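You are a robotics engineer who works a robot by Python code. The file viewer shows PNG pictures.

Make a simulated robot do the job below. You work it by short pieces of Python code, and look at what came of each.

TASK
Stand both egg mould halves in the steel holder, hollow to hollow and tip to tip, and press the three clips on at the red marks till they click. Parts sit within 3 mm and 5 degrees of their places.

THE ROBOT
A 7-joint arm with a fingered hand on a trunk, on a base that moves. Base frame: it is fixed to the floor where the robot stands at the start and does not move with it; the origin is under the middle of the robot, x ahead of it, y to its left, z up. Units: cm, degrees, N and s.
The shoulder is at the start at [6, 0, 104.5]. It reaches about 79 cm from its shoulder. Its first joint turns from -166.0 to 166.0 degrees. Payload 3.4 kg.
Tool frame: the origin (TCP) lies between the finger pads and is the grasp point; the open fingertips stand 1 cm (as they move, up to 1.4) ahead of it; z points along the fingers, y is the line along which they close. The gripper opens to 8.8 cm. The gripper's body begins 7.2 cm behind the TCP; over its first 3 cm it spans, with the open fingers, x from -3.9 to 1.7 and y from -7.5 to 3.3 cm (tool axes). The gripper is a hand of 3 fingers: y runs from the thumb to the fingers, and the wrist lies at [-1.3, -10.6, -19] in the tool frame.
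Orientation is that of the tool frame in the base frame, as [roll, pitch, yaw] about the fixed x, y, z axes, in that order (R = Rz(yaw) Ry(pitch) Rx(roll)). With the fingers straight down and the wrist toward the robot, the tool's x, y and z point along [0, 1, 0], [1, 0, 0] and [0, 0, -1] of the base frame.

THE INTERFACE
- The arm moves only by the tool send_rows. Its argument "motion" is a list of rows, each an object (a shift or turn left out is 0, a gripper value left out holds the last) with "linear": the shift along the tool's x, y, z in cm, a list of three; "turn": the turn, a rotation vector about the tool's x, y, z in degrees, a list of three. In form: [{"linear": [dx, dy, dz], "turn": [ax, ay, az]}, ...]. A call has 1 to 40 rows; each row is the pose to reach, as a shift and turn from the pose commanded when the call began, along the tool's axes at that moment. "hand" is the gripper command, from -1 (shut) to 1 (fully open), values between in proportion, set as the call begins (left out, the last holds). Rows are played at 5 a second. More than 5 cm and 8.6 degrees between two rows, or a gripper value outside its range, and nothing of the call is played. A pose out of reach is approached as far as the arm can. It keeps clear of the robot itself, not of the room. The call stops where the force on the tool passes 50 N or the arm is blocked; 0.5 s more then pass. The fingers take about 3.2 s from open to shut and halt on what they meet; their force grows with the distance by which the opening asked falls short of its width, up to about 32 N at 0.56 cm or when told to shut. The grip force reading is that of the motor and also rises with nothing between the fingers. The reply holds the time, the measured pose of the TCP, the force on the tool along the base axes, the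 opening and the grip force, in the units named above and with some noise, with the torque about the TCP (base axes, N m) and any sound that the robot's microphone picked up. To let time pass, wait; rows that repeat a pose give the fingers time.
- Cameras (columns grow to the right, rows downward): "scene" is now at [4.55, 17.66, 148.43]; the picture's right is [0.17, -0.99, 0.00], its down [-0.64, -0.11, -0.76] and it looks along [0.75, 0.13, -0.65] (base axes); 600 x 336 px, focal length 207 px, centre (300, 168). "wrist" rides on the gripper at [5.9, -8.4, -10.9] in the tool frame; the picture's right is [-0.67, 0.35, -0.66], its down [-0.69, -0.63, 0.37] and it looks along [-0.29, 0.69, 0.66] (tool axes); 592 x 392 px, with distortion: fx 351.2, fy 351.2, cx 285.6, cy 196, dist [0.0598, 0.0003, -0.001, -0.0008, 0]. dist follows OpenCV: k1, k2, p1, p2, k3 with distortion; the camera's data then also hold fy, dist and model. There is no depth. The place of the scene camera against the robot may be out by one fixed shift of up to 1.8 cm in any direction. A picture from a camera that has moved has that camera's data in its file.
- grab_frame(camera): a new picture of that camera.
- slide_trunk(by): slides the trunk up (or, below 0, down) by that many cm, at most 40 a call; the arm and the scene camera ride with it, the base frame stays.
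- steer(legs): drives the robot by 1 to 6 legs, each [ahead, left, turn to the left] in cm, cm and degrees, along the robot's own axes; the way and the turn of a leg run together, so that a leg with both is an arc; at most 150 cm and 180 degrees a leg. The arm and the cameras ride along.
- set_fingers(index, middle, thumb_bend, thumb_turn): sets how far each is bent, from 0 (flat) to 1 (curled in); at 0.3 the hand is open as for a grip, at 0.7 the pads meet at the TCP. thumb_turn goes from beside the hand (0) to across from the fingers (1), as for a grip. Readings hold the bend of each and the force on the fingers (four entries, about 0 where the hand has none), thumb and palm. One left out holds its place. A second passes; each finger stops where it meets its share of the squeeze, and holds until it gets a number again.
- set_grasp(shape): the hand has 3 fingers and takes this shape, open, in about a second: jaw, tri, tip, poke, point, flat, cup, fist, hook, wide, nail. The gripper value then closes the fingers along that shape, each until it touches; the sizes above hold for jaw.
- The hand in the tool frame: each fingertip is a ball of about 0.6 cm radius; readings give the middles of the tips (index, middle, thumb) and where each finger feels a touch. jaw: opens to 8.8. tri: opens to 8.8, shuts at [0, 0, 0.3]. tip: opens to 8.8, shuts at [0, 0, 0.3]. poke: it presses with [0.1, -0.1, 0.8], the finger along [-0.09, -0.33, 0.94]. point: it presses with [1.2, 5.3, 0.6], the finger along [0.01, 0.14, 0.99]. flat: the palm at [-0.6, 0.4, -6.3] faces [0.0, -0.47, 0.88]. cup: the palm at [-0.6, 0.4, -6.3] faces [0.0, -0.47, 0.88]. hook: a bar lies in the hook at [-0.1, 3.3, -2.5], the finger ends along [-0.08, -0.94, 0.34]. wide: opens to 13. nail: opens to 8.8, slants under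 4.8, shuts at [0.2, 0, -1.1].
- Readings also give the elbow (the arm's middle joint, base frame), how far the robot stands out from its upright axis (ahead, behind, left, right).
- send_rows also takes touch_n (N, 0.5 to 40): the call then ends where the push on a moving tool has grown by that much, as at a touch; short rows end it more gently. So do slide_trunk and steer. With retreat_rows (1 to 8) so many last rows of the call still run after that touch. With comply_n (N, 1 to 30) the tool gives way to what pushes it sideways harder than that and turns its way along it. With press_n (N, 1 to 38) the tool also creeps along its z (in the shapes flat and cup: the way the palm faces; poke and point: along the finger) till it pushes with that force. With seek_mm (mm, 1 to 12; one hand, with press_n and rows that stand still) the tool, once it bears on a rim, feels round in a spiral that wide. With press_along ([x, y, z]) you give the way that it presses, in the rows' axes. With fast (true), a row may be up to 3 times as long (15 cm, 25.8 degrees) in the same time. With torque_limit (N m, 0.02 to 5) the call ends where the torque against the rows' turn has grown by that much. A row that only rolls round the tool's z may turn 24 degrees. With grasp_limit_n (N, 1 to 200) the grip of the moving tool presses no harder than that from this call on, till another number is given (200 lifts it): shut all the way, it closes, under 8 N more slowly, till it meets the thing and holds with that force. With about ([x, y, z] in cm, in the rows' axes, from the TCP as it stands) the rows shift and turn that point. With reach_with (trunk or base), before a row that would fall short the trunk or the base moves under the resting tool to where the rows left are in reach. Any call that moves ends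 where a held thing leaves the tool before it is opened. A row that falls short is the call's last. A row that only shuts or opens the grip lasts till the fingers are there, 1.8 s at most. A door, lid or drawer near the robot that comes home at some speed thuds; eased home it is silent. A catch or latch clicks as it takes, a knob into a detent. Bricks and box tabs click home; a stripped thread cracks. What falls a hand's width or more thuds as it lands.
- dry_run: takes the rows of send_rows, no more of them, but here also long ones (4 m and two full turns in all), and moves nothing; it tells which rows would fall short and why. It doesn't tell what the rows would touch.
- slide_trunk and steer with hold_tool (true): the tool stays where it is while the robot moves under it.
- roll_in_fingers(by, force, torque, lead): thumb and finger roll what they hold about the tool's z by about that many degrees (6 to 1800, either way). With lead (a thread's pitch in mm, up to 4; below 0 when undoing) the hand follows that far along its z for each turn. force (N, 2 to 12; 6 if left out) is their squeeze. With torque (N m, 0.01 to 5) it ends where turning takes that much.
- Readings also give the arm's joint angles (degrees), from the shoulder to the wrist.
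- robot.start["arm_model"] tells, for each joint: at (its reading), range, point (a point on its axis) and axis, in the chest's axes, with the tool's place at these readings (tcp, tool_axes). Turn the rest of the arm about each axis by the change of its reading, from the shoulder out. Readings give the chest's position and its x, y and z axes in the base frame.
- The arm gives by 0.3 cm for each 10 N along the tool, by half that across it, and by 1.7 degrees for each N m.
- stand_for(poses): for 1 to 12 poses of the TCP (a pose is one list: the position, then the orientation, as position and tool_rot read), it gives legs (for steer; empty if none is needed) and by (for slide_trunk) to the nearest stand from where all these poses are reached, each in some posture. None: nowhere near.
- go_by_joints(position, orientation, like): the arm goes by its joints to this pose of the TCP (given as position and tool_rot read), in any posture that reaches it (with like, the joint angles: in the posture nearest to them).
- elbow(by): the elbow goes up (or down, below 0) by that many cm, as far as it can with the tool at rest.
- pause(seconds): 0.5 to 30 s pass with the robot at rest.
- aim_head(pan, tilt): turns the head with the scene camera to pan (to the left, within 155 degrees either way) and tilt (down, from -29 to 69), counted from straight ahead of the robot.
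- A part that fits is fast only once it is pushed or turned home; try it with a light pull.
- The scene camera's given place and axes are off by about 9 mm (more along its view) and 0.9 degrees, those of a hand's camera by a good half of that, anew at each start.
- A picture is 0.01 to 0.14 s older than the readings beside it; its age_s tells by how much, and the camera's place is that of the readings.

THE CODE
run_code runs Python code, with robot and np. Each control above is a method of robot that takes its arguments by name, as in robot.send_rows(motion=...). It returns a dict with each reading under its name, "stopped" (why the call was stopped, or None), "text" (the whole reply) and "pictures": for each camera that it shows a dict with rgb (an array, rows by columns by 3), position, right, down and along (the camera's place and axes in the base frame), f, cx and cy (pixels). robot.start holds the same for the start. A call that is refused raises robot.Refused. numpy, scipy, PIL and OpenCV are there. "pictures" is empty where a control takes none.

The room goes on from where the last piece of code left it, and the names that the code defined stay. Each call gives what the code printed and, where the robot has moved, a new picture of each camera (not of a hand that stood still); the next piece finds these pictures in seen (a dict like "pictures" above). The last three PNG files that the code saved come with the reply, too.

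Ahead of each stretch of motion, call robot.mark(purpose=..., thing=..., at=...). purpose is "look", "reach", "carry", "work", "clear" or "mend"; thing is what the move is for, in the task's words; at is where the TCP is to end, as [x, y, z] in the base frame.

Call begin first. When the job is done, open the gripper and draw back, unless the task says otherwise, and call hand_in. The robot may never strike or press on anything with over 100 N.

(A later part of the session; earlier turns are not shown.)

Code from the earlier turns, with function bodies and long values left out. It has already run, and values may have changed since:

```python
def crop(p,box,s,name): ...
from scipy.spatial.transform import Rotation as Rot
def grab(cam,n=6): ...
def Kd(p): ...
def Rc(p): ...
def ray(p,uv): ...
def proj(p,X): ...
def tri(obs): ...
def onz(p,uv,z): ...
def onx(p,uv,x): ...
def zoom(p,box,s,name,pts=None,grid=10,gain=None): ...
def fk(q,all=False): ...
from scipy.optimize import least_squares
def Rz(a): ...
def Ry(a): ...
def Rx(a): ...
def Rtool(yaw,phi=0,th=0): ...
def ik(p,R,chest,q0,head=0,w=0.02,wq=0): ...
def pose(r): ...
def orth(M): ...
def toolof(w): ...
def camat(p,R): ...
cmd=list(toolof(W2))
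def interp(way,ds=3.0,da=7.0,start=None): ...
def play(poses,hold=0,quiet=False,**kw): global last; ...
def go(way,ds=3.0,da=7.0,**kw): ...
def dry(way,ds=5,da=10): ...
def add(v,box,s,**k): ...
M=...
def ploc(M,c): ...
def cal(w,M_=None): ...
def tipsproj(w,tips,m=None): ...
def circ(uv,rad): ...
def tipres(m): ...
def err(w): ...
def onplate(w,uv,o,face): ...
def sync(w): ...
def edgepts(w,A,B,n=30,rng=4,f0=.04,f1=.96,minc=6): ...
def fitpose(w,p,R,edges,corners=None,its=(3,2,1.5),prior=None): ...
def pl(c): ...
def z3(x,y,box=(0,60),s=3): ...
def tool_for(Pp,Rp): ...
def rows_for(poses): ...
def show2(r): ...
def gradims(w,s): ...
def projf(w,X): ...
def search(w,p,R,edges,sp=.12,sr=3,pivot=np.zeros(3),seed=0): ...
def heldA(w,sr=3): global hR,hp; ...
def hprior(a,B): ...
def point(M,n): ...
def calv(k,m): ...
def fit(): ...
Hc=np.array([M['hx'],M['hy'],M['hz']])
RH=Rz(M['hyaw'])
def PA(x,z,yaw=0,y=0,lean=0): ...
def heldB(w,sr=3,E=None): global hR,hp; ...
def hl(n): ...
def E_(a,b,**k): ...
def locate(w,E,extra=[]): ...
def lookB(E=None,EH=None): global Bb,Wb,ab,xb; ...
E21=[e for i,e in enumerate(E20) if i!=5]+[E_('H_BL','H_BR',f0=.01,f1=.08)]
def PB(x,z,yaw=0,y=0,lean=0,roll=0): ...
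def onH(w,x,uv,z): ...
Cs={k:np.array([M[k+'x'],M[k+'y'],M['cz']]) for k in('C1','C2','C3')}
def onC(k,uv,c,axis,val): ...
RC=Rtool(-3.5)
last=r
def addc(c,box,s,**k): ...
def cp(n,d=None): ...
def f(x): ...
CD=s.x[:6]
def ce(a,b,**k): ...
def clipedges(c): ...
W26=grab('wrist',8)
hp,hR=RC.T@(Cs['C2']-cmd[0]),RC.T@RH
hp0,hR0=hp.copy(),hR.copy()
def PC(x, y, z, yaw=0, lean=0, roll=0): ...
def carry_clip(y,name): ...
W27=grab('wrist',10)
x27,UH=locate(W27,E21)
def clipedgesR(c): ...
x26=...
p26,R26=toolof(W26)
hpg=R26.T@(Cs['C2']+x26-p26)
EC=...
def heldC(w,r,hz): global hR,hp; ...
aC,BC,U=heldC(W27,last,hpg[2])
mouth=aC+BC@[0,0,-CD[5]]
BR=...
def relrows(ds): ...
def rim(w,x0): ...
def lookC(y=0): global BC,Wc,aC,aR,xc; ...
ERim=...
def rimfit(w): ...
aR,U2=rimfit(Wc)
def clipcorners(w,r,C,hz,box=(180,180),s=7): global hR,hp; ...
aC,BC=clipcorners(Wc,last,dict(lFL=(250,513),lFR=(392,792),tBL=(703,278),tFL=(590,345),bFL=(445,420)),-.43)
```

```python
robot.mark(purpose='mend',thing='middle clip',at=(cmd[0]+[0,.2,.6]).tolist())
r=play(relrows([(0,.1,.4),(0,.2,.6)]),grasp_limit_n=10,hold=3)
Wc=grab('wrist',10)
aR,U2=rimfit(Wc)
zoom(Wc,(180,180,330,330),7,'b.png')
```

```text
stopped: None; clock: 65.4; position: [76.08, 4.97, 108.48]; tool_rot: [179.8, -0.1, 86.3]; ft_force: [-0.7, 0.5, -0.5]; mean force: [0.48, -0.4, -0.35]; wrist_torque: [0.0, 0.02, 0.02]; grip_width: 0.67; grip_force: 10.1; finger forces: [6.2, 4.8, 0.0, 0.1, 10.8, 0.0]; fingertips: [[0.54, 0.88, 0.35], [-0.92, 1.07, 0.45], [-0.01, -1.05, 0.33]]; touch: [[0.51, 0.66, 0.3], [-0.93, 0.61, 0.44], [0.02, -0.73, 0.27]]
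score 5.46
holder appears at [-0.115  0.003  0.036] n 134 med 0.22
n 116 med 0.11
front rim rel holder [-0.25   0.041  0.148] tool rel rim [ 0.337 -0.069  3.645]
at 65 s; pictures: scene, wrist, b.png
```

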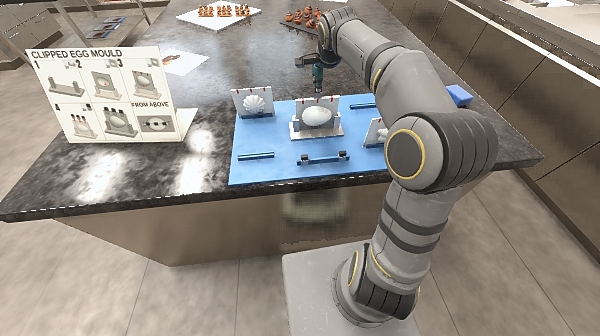

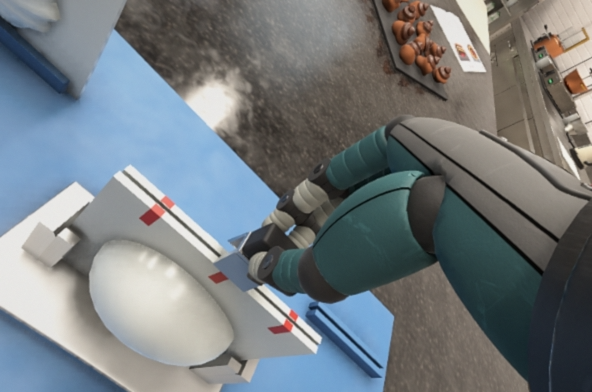

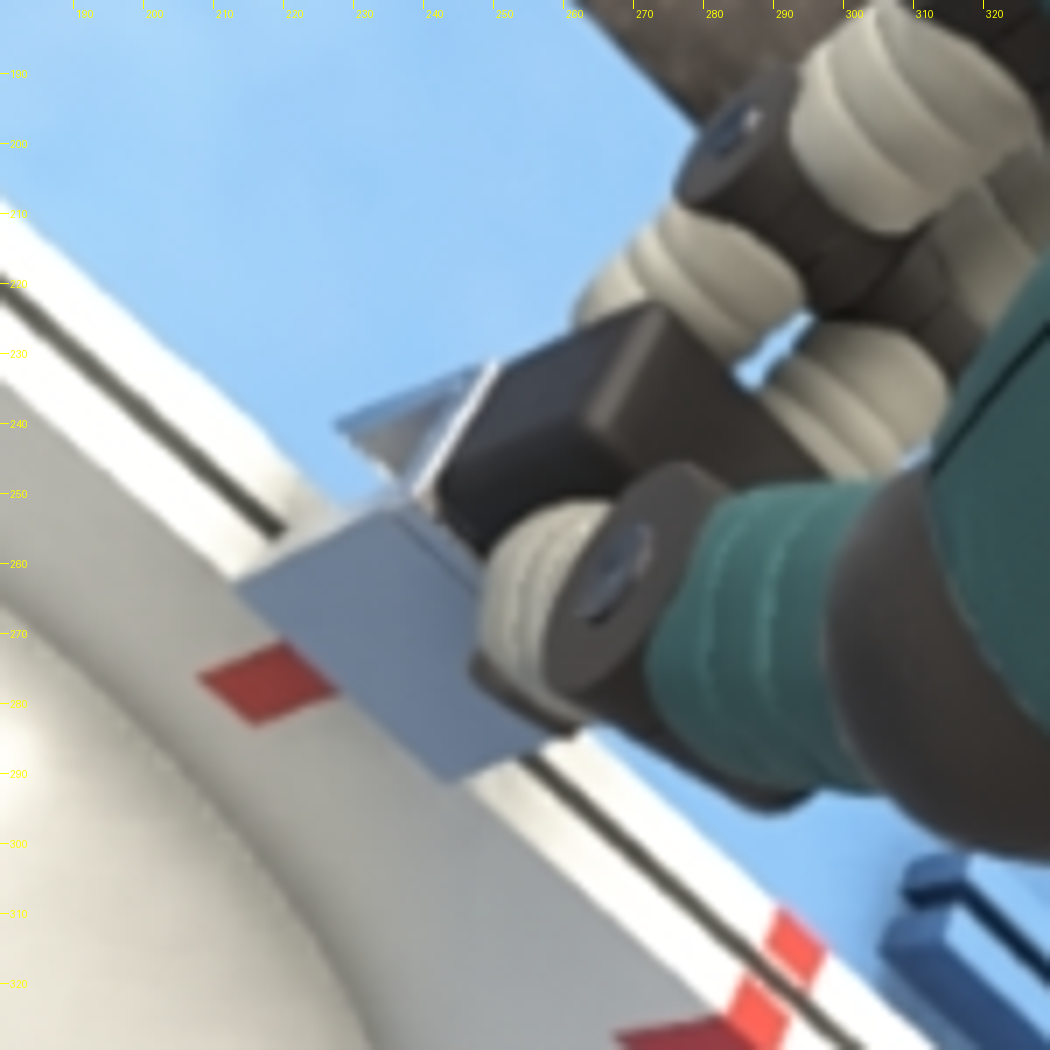

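```python
hp,hR=np.array([0,-.04,-.43]),hR0.copy()
aC,BC,U=heldC(Wc,last,-.43)
def rel(y=0,half=.31):
    print('angles',Rot.from_matrix(RH.T@BC).as_euler('xyz',degrees=True),'mouth',RH.T@(aC+BC@[0,0,-CD[5]]-aR)-[half,y,0])
    return RH.T@(aC+BC@[0,0,-CD[5]]-aR)-[half,y,0]
m_=rel()
zoom(Wc,(180,180,330,330),7,'b.png',pts=U)
```

```text
score 6.64
clip in tool [-0.03   0.005 -0.405] [1.534 0.734 0.622] med 0.23411683028004293
angles [ 0.934  1.489 -0.815] mouth [-0.062 -0.04   0.422]
at 65 s; pictures: b.png
```

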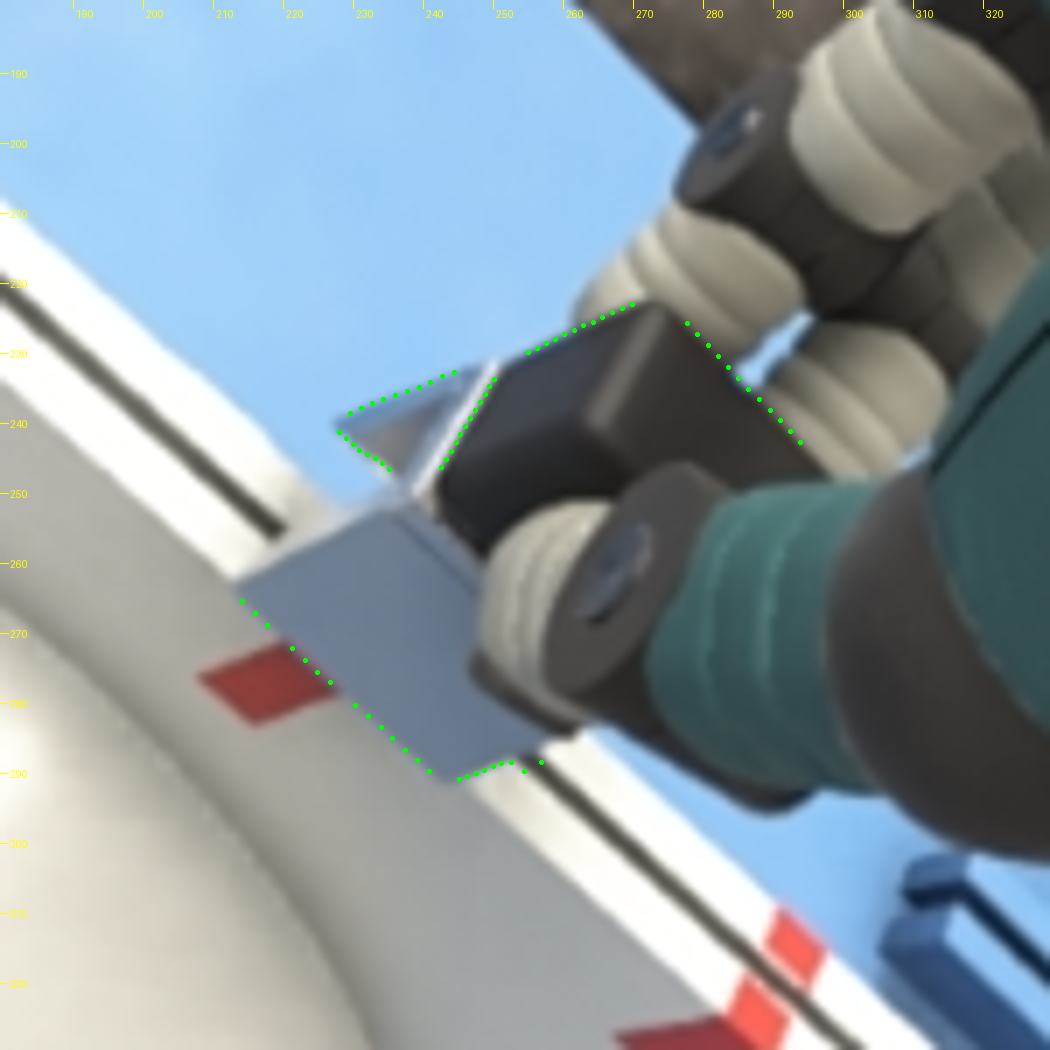

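```python
robot.mark(purpose='work',thing='middle clip',at=(cmd[0]+[0,0,-2.2]).tolist())
def lookC(y=0,half=.31):
    global Wc,aC,BC,aR,m_
    Wc=grab('wrist',10)
    aR,U2=rimfit(Wc)
    aC,BC,U=heldC(Wc,last,hp[2]);m_=rel(y,half)
    zoom(Wc,(0,60,420,392),3,'a.png',grid=20,pts=np.r_[U,U2])
    zoom(Wc,(180,180,330,330),7,'b.png')
r=play(relrows([(.06,.03,-d) for d in(.2,.45,.7,.95,1.2)]),touch_n=4,hold=1)
lookC()
```

```text
stopped: None; clock: 66.8; position: [76.22, 5.02, 107.39]; tool_rot: [179.8, -0.1, 86.3]; ft_force: [-0.5, -0.1, -0.7]; wrist_torque: [0.01, -0.01, -0.01]; grip_width: 0.65; grip_force: 10.1; finger forces: [6.2, 4.1, 0.0, 0.0, 10.4, 0.0]; fingertips: [[0.54, 0.88, 0.35], [-0.92, 1.07, 0.45], [-0.01, -1.05, 0.33]]; touch: [[0.53, 0.57, 0.22], [-0.96, 0.56, 0.36], [-0.09, -0.71, 0.27]]
score 5.42
holder appears at [0.122 0.018 0.033] n 132 med 0.19
n 120 med 0.09
front rim rel holder [-0.199  0.04   0.202] tool rel rim [0.325 0.091 2.452]
score 6.0
clip in tool [-0.062  0.025 -0.38 ] [2.133 2.29  0.418] med 0.2651638519406954
angles [ 2.462  1.925 -0.615] mouth [-0.082  0.185 -0.792]
at 67 s; pictures: scene, wrist, a.png, b.png
```

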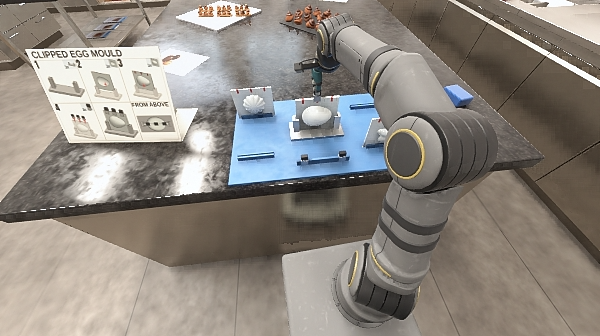

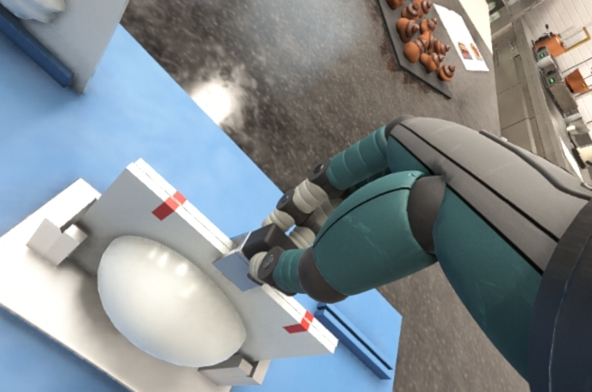

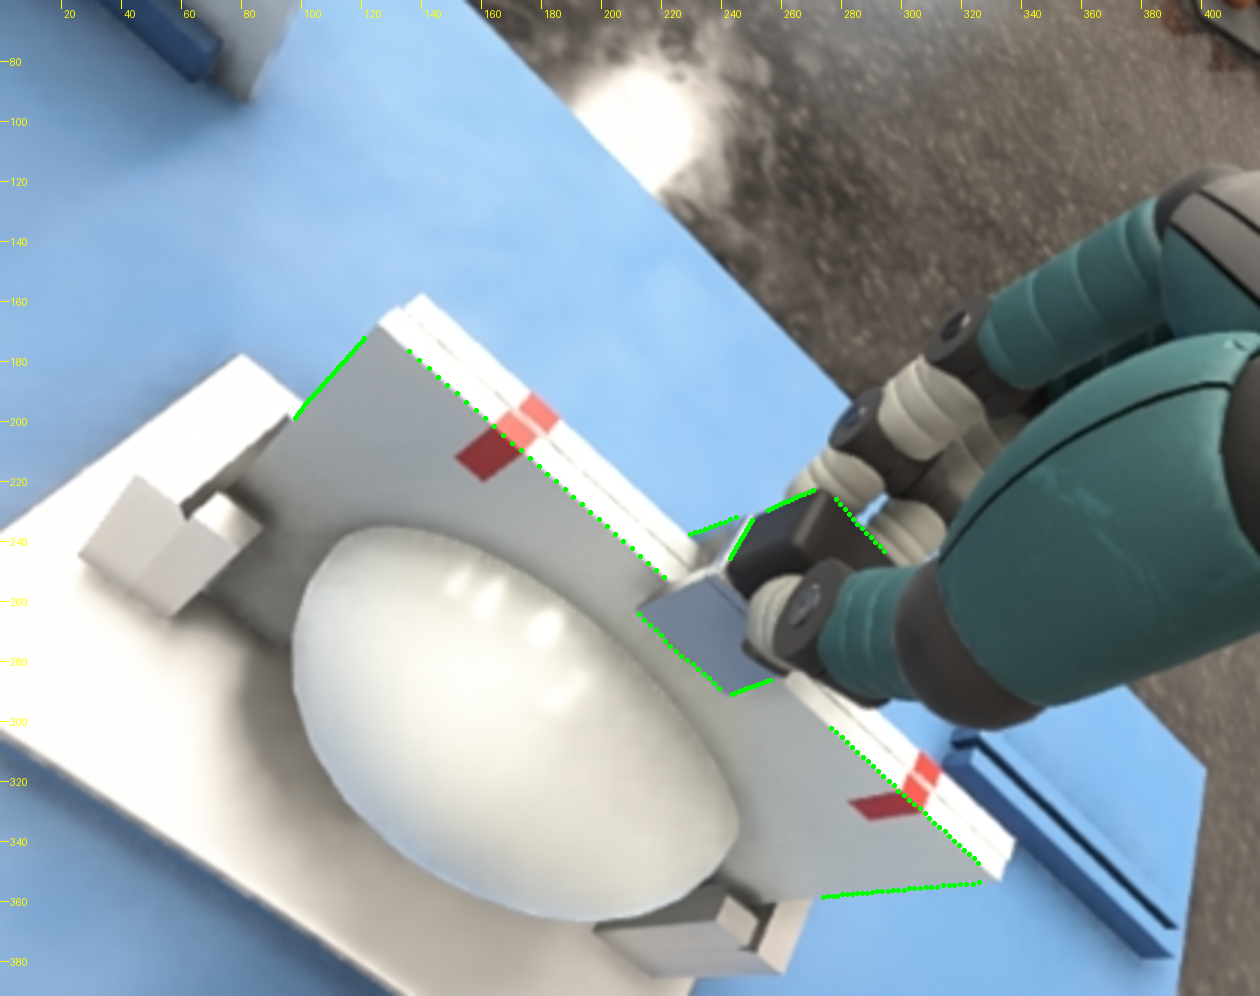

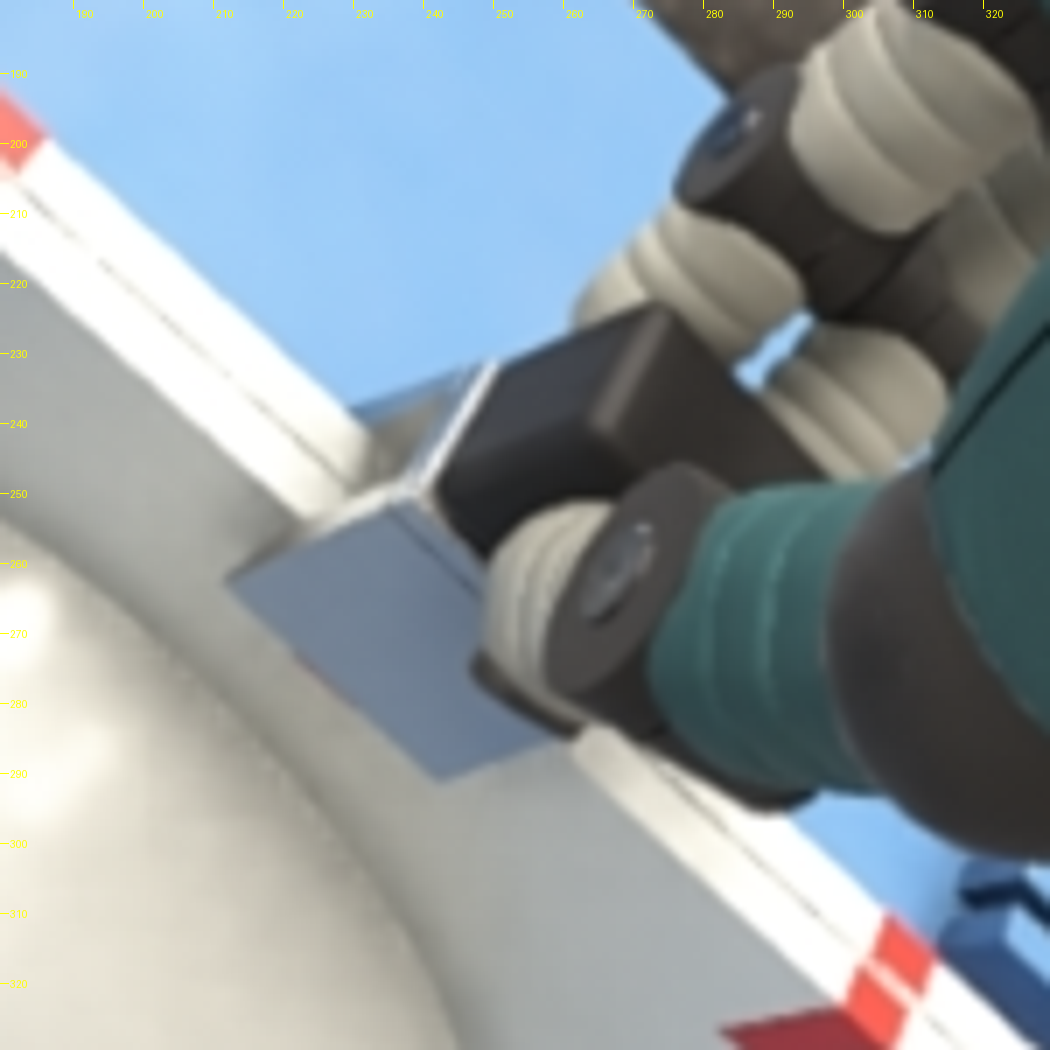

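```python
r=play(relrows([(0,-.1,-d) for d in(.25,.5,.7,.9,1.05,1.2,1.35,1.5)]),touch_n=15,grasp_limit_n=14,hold=1)
print(r['text'])
lookC(half=.21)
```

```text
stopped: None; clock: 68.8; position: [76.2, 4.97, 106.39]; tool_rot: [179.5, -0.1, 86.3]; ft_force: [0.7, -0.1, 9.3]; wrist_torque: [-0.01, -0.02, 0.01]; grip_width: 0.75; grip_force: 13.6; finger forces: [9.5, 6.8, 0.1, 0.0, 16.3, 0.0]; fingertips: [[0.54, 0.88, 0.35], [-1.05, 0.85, 0.3], [-0.01, -1.05, 0.33]]; touch: [[0.47, 0.6, 0.32], [-0.98, 0.56, 0.3], [-0.08, -0.7, 0.34]]
  EXTRA heard snap
clock: 68.8
position: [76.2, 4.97, 106.39]
tool_rot: [179.5, -0.1, 86.3]
ft_force: [0.7, -0.1, 9.3]
wrist_torque: [-0.01, -0.02, 0.01]
grip_width: 0.75
grip_force: 13.6
shape: jaw
bend: [0.68, 0.67, 0.66, 1.0]
finger forces: [9.5, 6.8, 0.1, 0.0, 16.3, 0.0]
fingertips: [[0.54, 0.88, 0.35], [-1.05, 0.85, 0.3], [-0.01, -1.05, 0.33]]
touch: [[0.47, 0.6, 0.32], [-0.98, 0.56, 0.3], [-0.08, -0.7, 0.34]]
joint angles: [28.9, 14.9, 35.5, 84.9, -17.2, 46.3, 14.3]
elbow: [34.35, 1.22, 125.3]
joints allow a turn about the tool's z of: [90.0, -80.0]
trunk travel left (down, up): [-48.4, 10.6]
robot x, y, heading: [19.01, 3.94, -0.1]
stands out: [61.2, 25.9, 25.8, 25.8]
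chest position: [19.13, 4.15, 101.18]
chest axes: [[1.0, -0.0012, 0.001], [0.0012, 1.0, -0.0004], [-0.001, 0.0004, 1.0]]
head pan, tilt: [-10.0, 53.9]
heard: snap
score 5.54
holder appears at [ 0.017 -0.027  0.051] n 134 med 0.12
n 120 med 0.08
front rim rel holder [-0.144 -0.019  0.176] tool rel rim [0.279 0.063 1.351]
score 5.97
clip in tool [-0.092  0.06  -0.451] [1.852 0.119 1.654] med 0.08926270753346333
angles [ 0.238  1.387 -1.996] mouth [ 0.037 -0.013 -1.826]
at 69 s; pictures: scene, wrist, a.png, b.png
```

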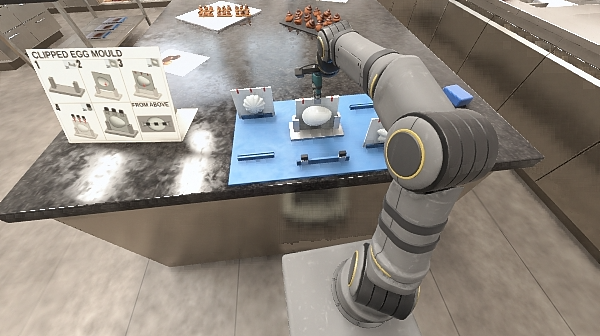

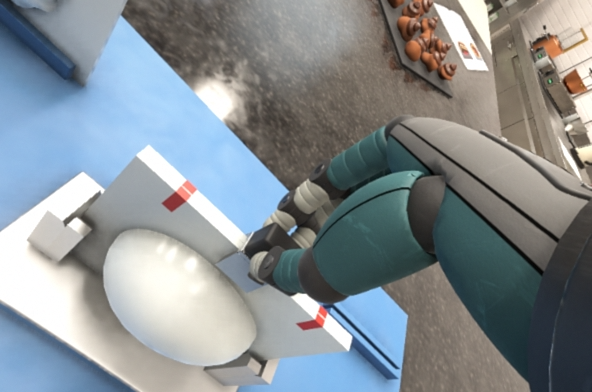

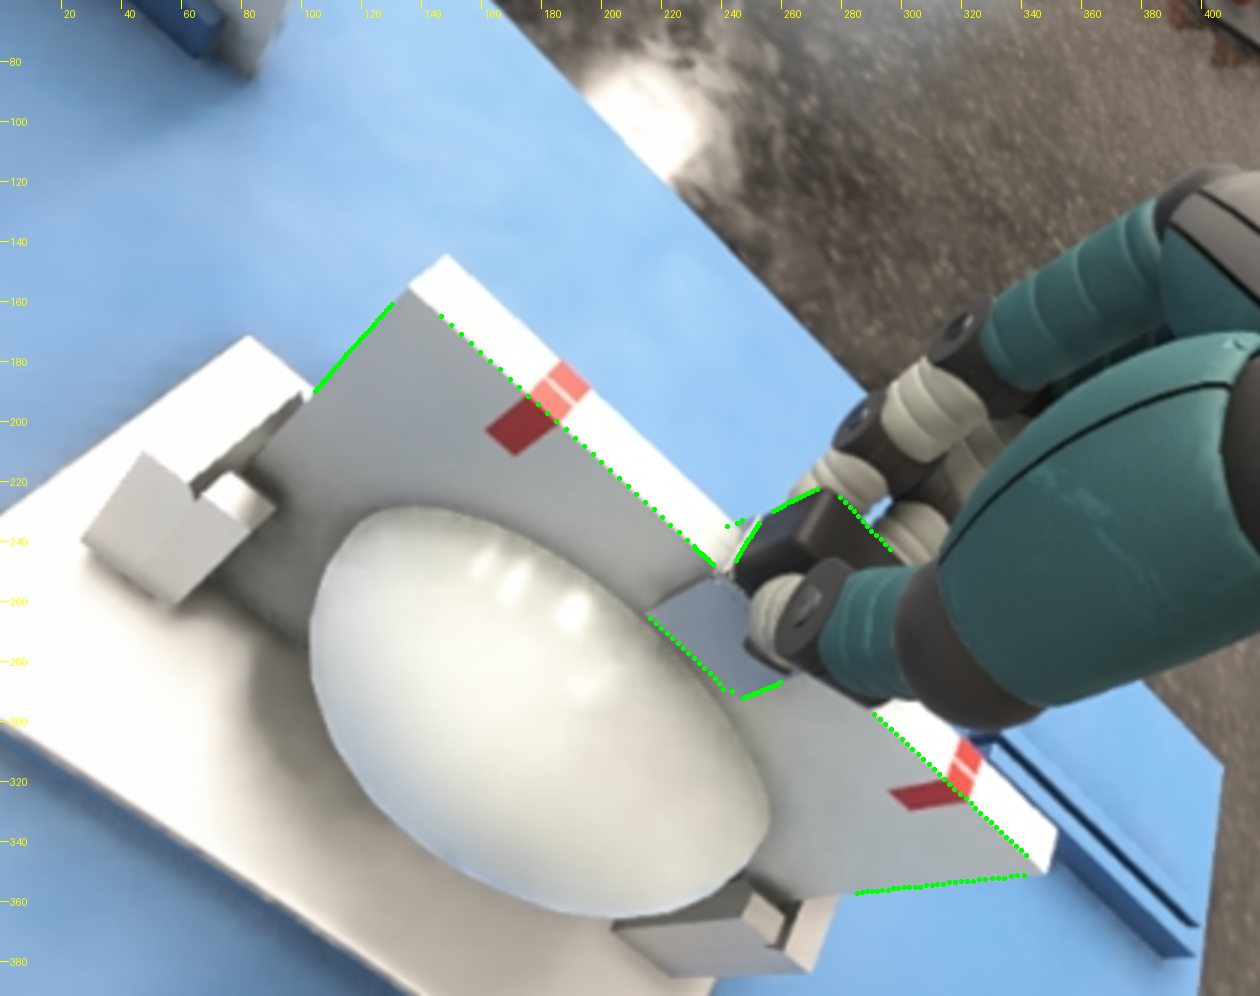

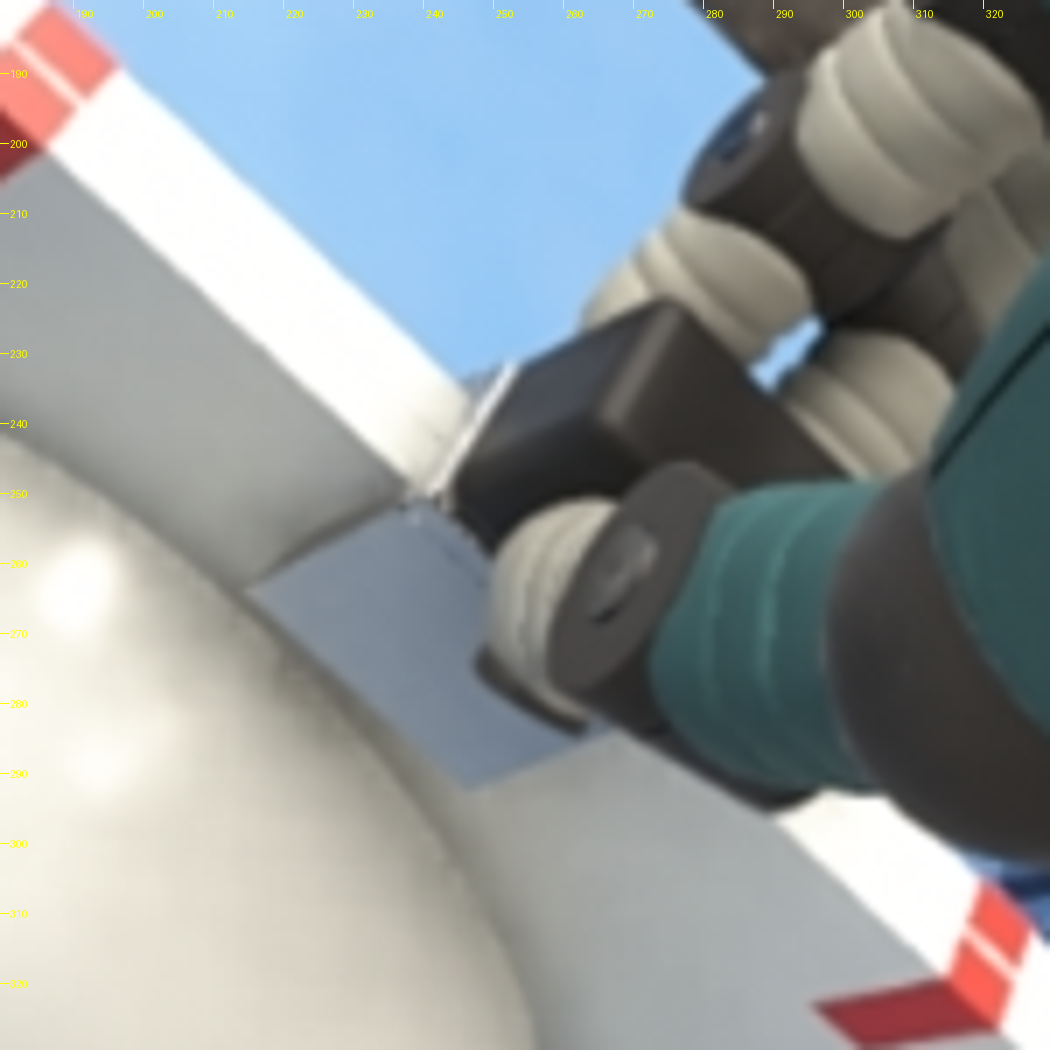

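```python
r=play(relrows([(0,0,.35),(0,0,.6)]),hold=3,grasp_limit_n=10)
lookC(half=.21)
```

```text
stopped: None; clock: 69.9; position: [76.14, 4.98, 106.49]; tool_rot: [179.8, -0.1, 86.3]; ft_force: [0.3, 0.2, 0.4]; mean force: [-0.13, -0.21, 0.65]; wrist_torque: [0.01, 0.02, -0.05]; grip_width: 0.56; grip_force: 10.2; finger forces: [6.1, 4.5, 0.0, 0.1, 11.0, 0.2]; fingertips: [[0.43, 0.99, 0.32], [-0.94, 1.02, 0.4], [-0.01, -1.05, 0.33]]; touch: [[0.48, 0.6, 0.3], [-0.9, 0.62, 0.4], [0.02, -0.66, 0.3]]
score 5.46
holder appears at [ 0.117  0.081 -0.127] n 132 med 0.19
n 60 med 0.12
front rim rel holder [-0.138  0.029  0.268] tool rel rim [0.248 0.044 1.466]
score 5.94
clip in tool [-0.049  0.019 -0.404] [1.638 0.292 0.692] med 0.17907218373737932
angles [ 0.377  1.484 -0.92 ] mouth [-0.038  0.02  -1.759]
at 70 s; pictures: scene, wrist, a.png, b.png
```

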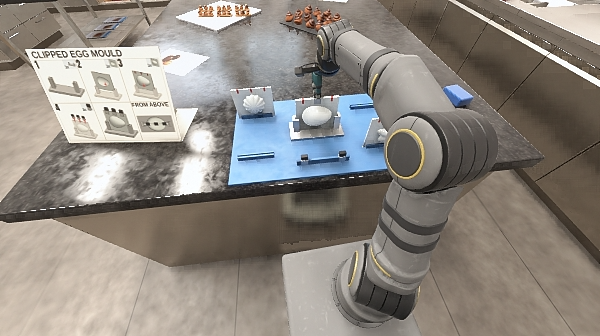

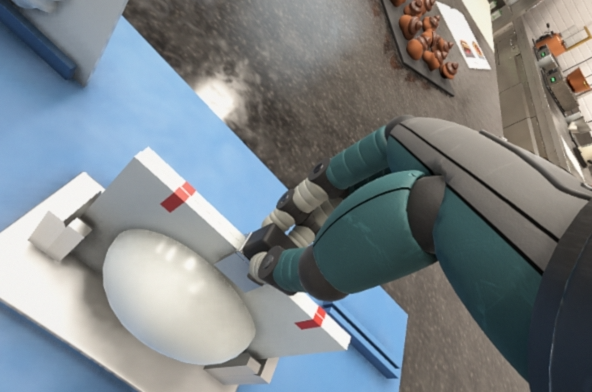

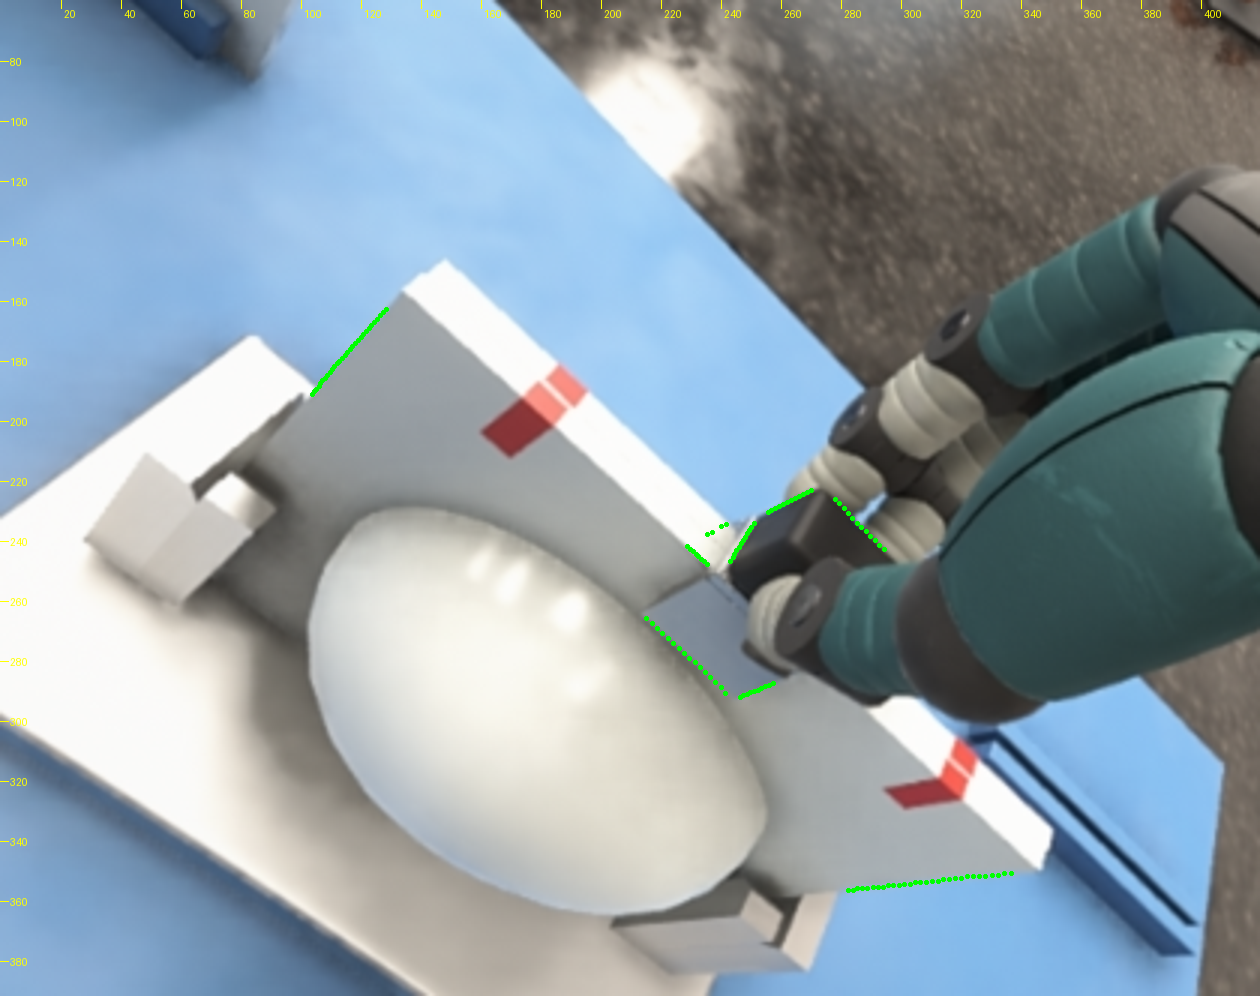

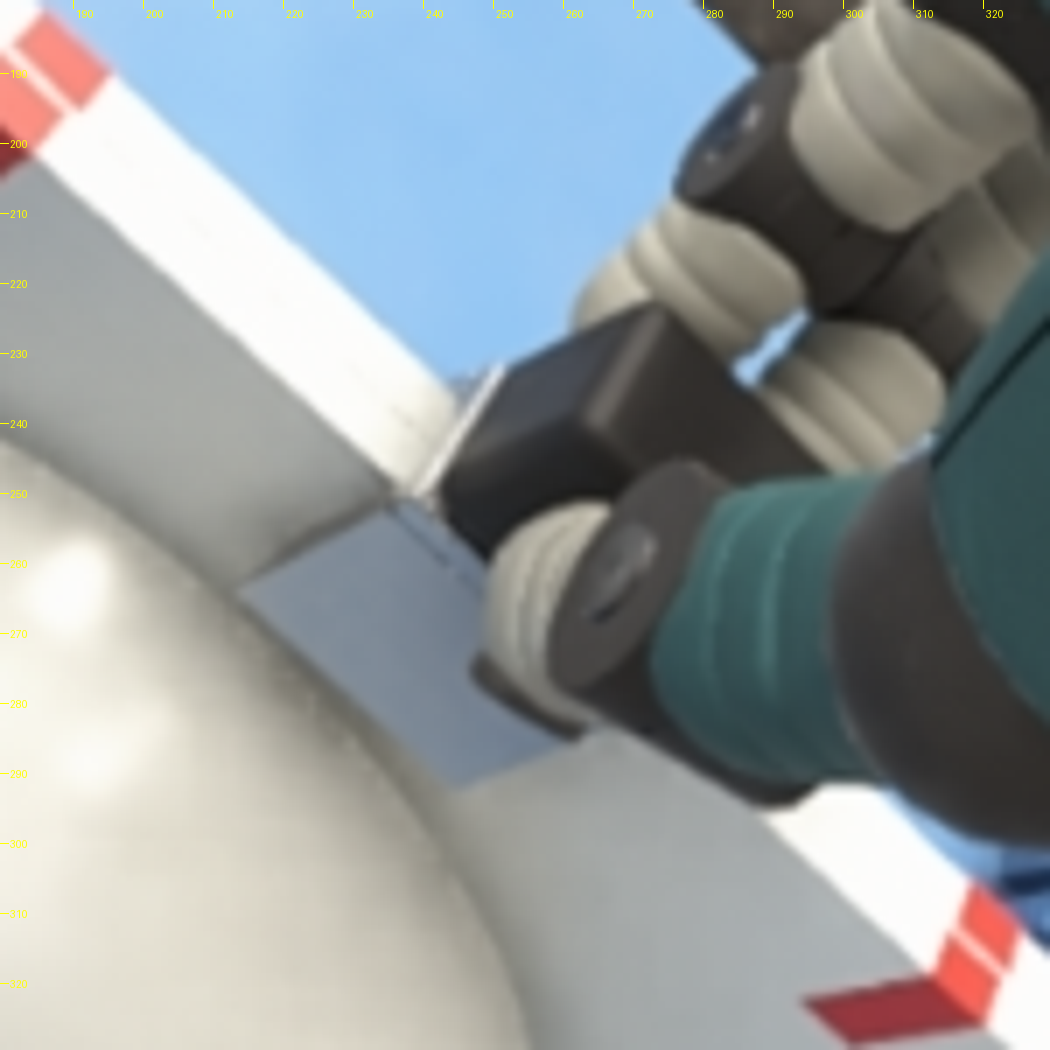

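```python
def rimfit(w,x0=-.17,z0=.17):
    x,_=locate(w,E21)
    a,B,U=fitpose(cal(w),Hc+x+RH@[x0,0.0,M['h']+z0],RH,ERim,its=(4,3,2,1.5),prior=lambda a,B:Rot.from_matrix(B@RH.T).as_rotvec(degrees=True)/.02)
    print('front rim rel holder',RH.T@(a-Hc-x)-[0,0,M['h']],'tool rel rim',RH.T@(toolof(w)[0]-a));return a,U
r=play(relrows([(0,0,.15),(0,0,.3)]),hold=3)
lookC(half=.21)
```

```text
stopped: None; clock: 71.5; position: [76.11, 5.07, 106.68]; tool_rot: [179.8, -0.1, 86.3]; ft_force: [0.1, 0.1, -0.9]; mean force: [-0.12, -0.16, -1.38]; wrist_torque: [0.01, -0.01, -0.03]; grip_width: 0.55; grip_force: 10.2; finger forces: [6.1, 4.4, 0.0, 0.1, 10.6, 0.0]; fingertips: [[0.43, 0.99, 0.32], [-0.94, 1.02, 0.4], [-0.01, -1.05, 0.33]]; touch: [[0.53, 0.64, 0.32], [-0.89, 0.62, 0.42], [0.0, -0.71, 0.26]]
score 5.47
holder appears at [-0.018  0.077 -0.068] n 131 med 0.16
n 119 med 0.09
front rim rel holder [-0.173  0.113  0.398] tool rel rim [0.225 0.02  1.56 ]
score 6.0
clip in tool [-0.041  0.027 -0.38 ] [1.593 0.511 0.051] med 0.18769593438488488
angles [ 0.725  1.331 -0.373] mouth [-0.044  0.024 -1.689]
at 72 s; pictures: scene, wrist, a.png, b.png
```

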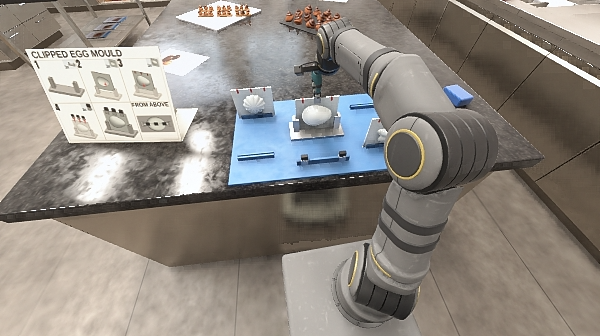

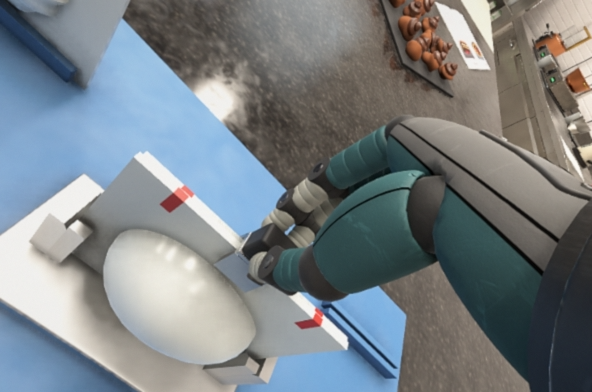

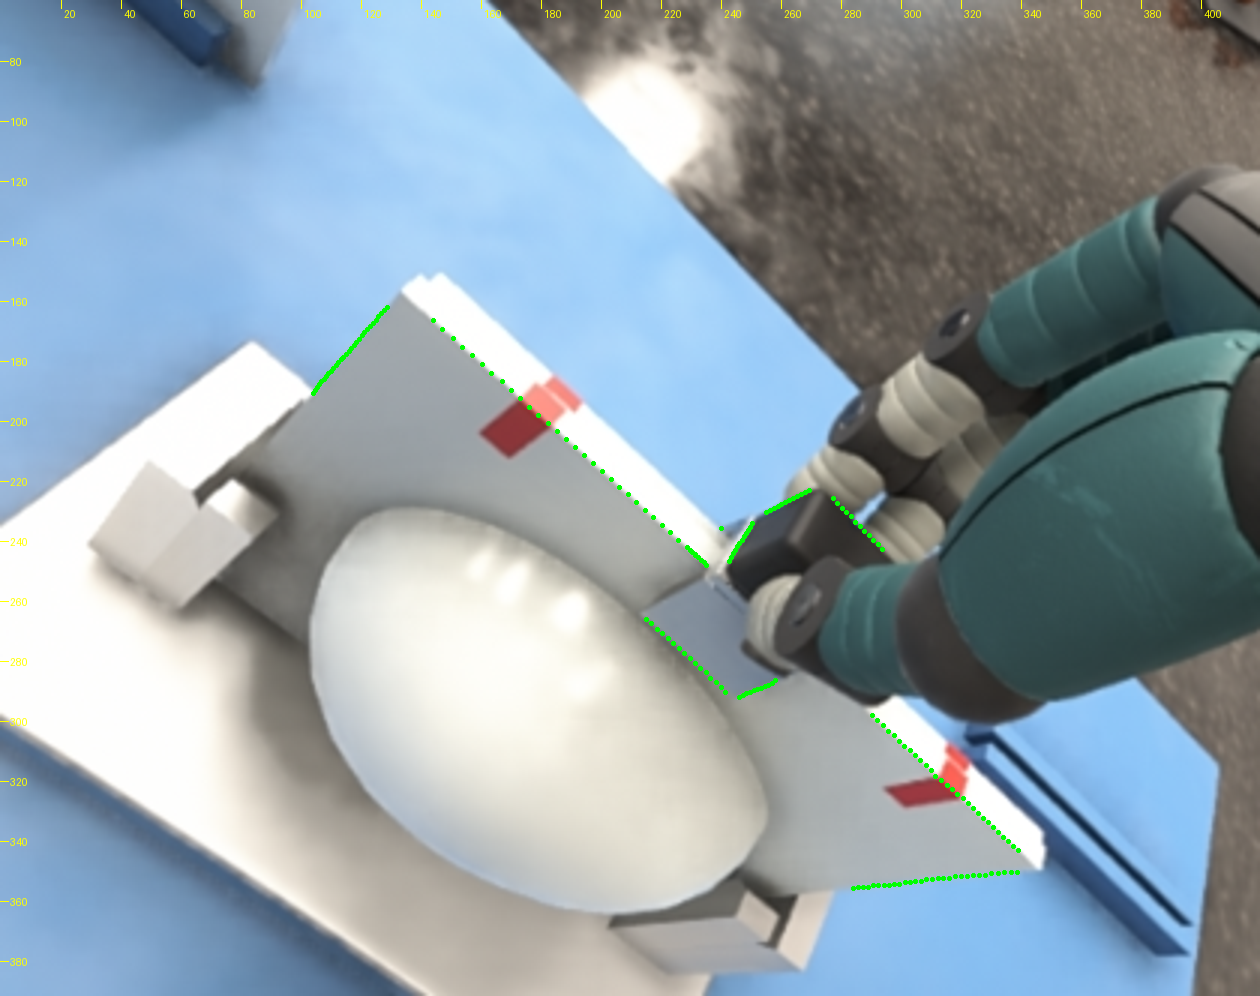

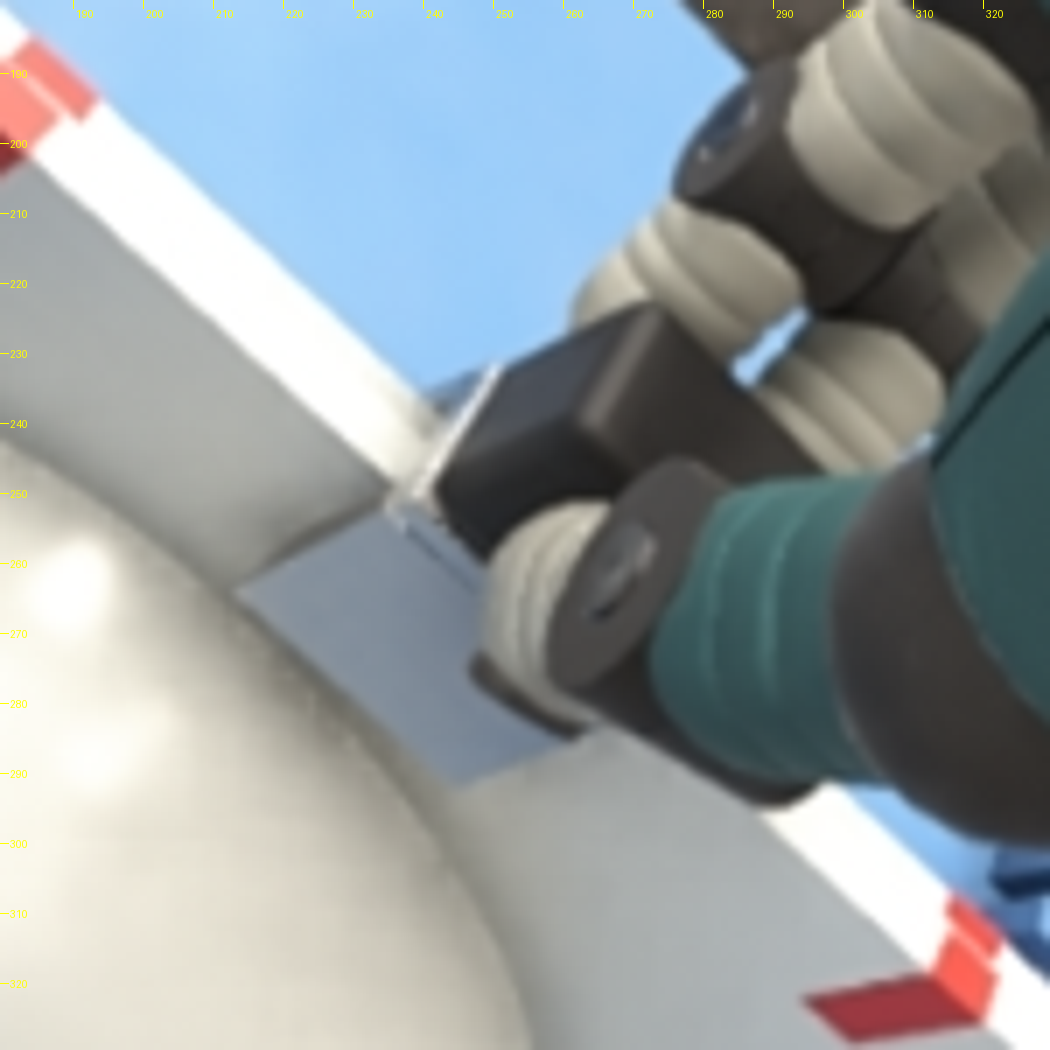

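```python
r=play(relrows([(0,-.03,-.25),(0,-.05,-.5)]),hold=1)
lookC(half=.21)
robot.mark(purpose='clear',thing='middle clip',at=(cmd[0]+[0,0,2.6]).tolist())
r=play([tuple(cmd)],hand=-0.3)
W28=grab('wrist',8);aR,U2=rimfit(W28)
x28,_=locate(W28,E21);print('true-cmd',toolof(W28)[0]-x28-cmd[0])
zoom(W28,(0,60,420,392),3,'c.png',grid=20)
def reach_clip(c,name):
    p=cmd[0].copy();G=Cs[c]+RH@[0.0,0.12,-0.35];d=G-p
    ps=[(p+[0,0,.8],RC),(p+[0,0,2.0],RC),(p+[-1.0,.05*d[1],2.8],RC)]
    ps+=interp([(p+[-4.5,.25*d[1],2.8],RC),(p+[.65*d[0],.65*d[1],0],RC),(G+[1.2,-.08*d[1],6.5],RC),(G+[.1,0,3.6],RC),(G+[0,0,2.4],RC)],ds=3,start=ps[-1])
    t=robot.dry_run(motion=rows_for(ps))['text'];print(len(ps),t[:60]);assert t.startswith('every')
    robot.mark(purpose='reach',thing=name,at=G.tolist())
    play(ps);return G
G=reach_clip('C1','left clip')
W29=grab('wrist',8);err(W29)
def clipedgesM(c): 
    o=RH.T@(Cs[c]-Hc);return [(e[0]+o,e[1]+o,e[2]) for e in(ce('tBL','tBR'),ce('tBL','bBL'),ce('bFL','bBL'),ce('bFL','bFR',f1=.5),ce('lFL','lFR'))]
x29,U=locate(W29,clipedgesM('C1')+[E_('H_FL','H_BL',f0=.05,f1=.5)]);print('true-cmd',toolof(W29)[0]-x29-cmd[0])
zoom(W29,(100,100,400,392),4,'b.png',grid=20,pts=U)
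```

```text
stopped: None; clock: 72.2; position: [76.05, 4.98, 106.46]; tool_rot: [179.7, -0.1, 86.3]; ft_force: [0.2, 0.6, 2.3]; wrist_torque: [0.0, -0.01, -0.05]; grip_width: 0.55; grip_force: 9.6; finger forces: [6.1, 4.6, 0.0, 0.0, 10.7, 0.0]; fingertips: [[0.43, 0.99, 0.32], [-0.94, 1.02, 0.4], [-0.01, -1.05, 0.33]]; touch: [[0.53, 0.5, 0.29], [-0.89, 0.58, 0.41], [-0.06, -0.75, 0.34]]
score 5.5
holder appears at [-0.075 -0.004  0.047] n 133 med 0.14
n 119 med 0.07
front rim rel holder [-0.166  0.024  0.21 ] tool rel rim [0.255 0.006 1.478]
score 5.95
clip in tool [-0.029  0.052 -0.383] [1.842 0.354 0.979] med 0.11766409652271974
angles [ 0.49   1.53  -1.216] mouth [-0.002  0.01  -1.768]
stopped: None; clock: 73.7; position: [76.21, 4.94, 106.28]; tool_rot: [179.8, -0.1, 86.3]; ft_force: [0.1, -0.6, 0.1]; mean force: [0.05, -0.15, 0.8]; wrist_torque: [0.01, 0.02, 0.02]; grip_width: 3.05; grip_force: 0.2; finger forces: [0.0, 0.1, 0.0, 0.0, 0.1, 0.0]; fingertips: [[0.5, 2.09, 0.45], [-0.88, 2.2, 0.36], [-0.02, -2.29, 0.22]]
score 5.47
holder appears at [ 0.084  0.045 -0.038] n 133 med 0.19
n 110 med 0.14
front rim rel holder [-0.185  0.013  0.19 ] tool rel rim [ 0.246 -0.014  1.386]
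score 5.47
holder appears at [ 0.084  0.045 -0.038] n 133 med 0.19
true-cmd [-0.02  -0.02   0.156]
14 every row is in reach
fingertips at the last pose, as now be
stopped: None; clock: 77.0; position: [61.47, 11.93, 97.65]; tool_rot: [179.7, -0.1, 86.4]; ft_force: [-0.3, -0.3, -0.1]; wrist_torque: [-0.01, -0.03, 0.01]; grip_width: 3.05; grip_force: 0.0; finger forces: [0.0, 0.1, 0.1, 0.0, 0.0, 0.0]; fingertips: [[0.5, 2.09, 0.45], [-1.04, 2.15, 0.29], [0.01, -2.21, 0.33]]
tool [61.351 11.953 97.637] minus cmd [-0.127  0.116  0.196] rot(base) [ 0.175 -0.262 -0.203]
score 7.93
holder appears at [-0.18   0.135  0.112] n 74 med 0.11
true-cmd [ 0.044 -0.03   0.084]
at 77 s; pictures: scene, wrist, a.png, c.png, b.png
```

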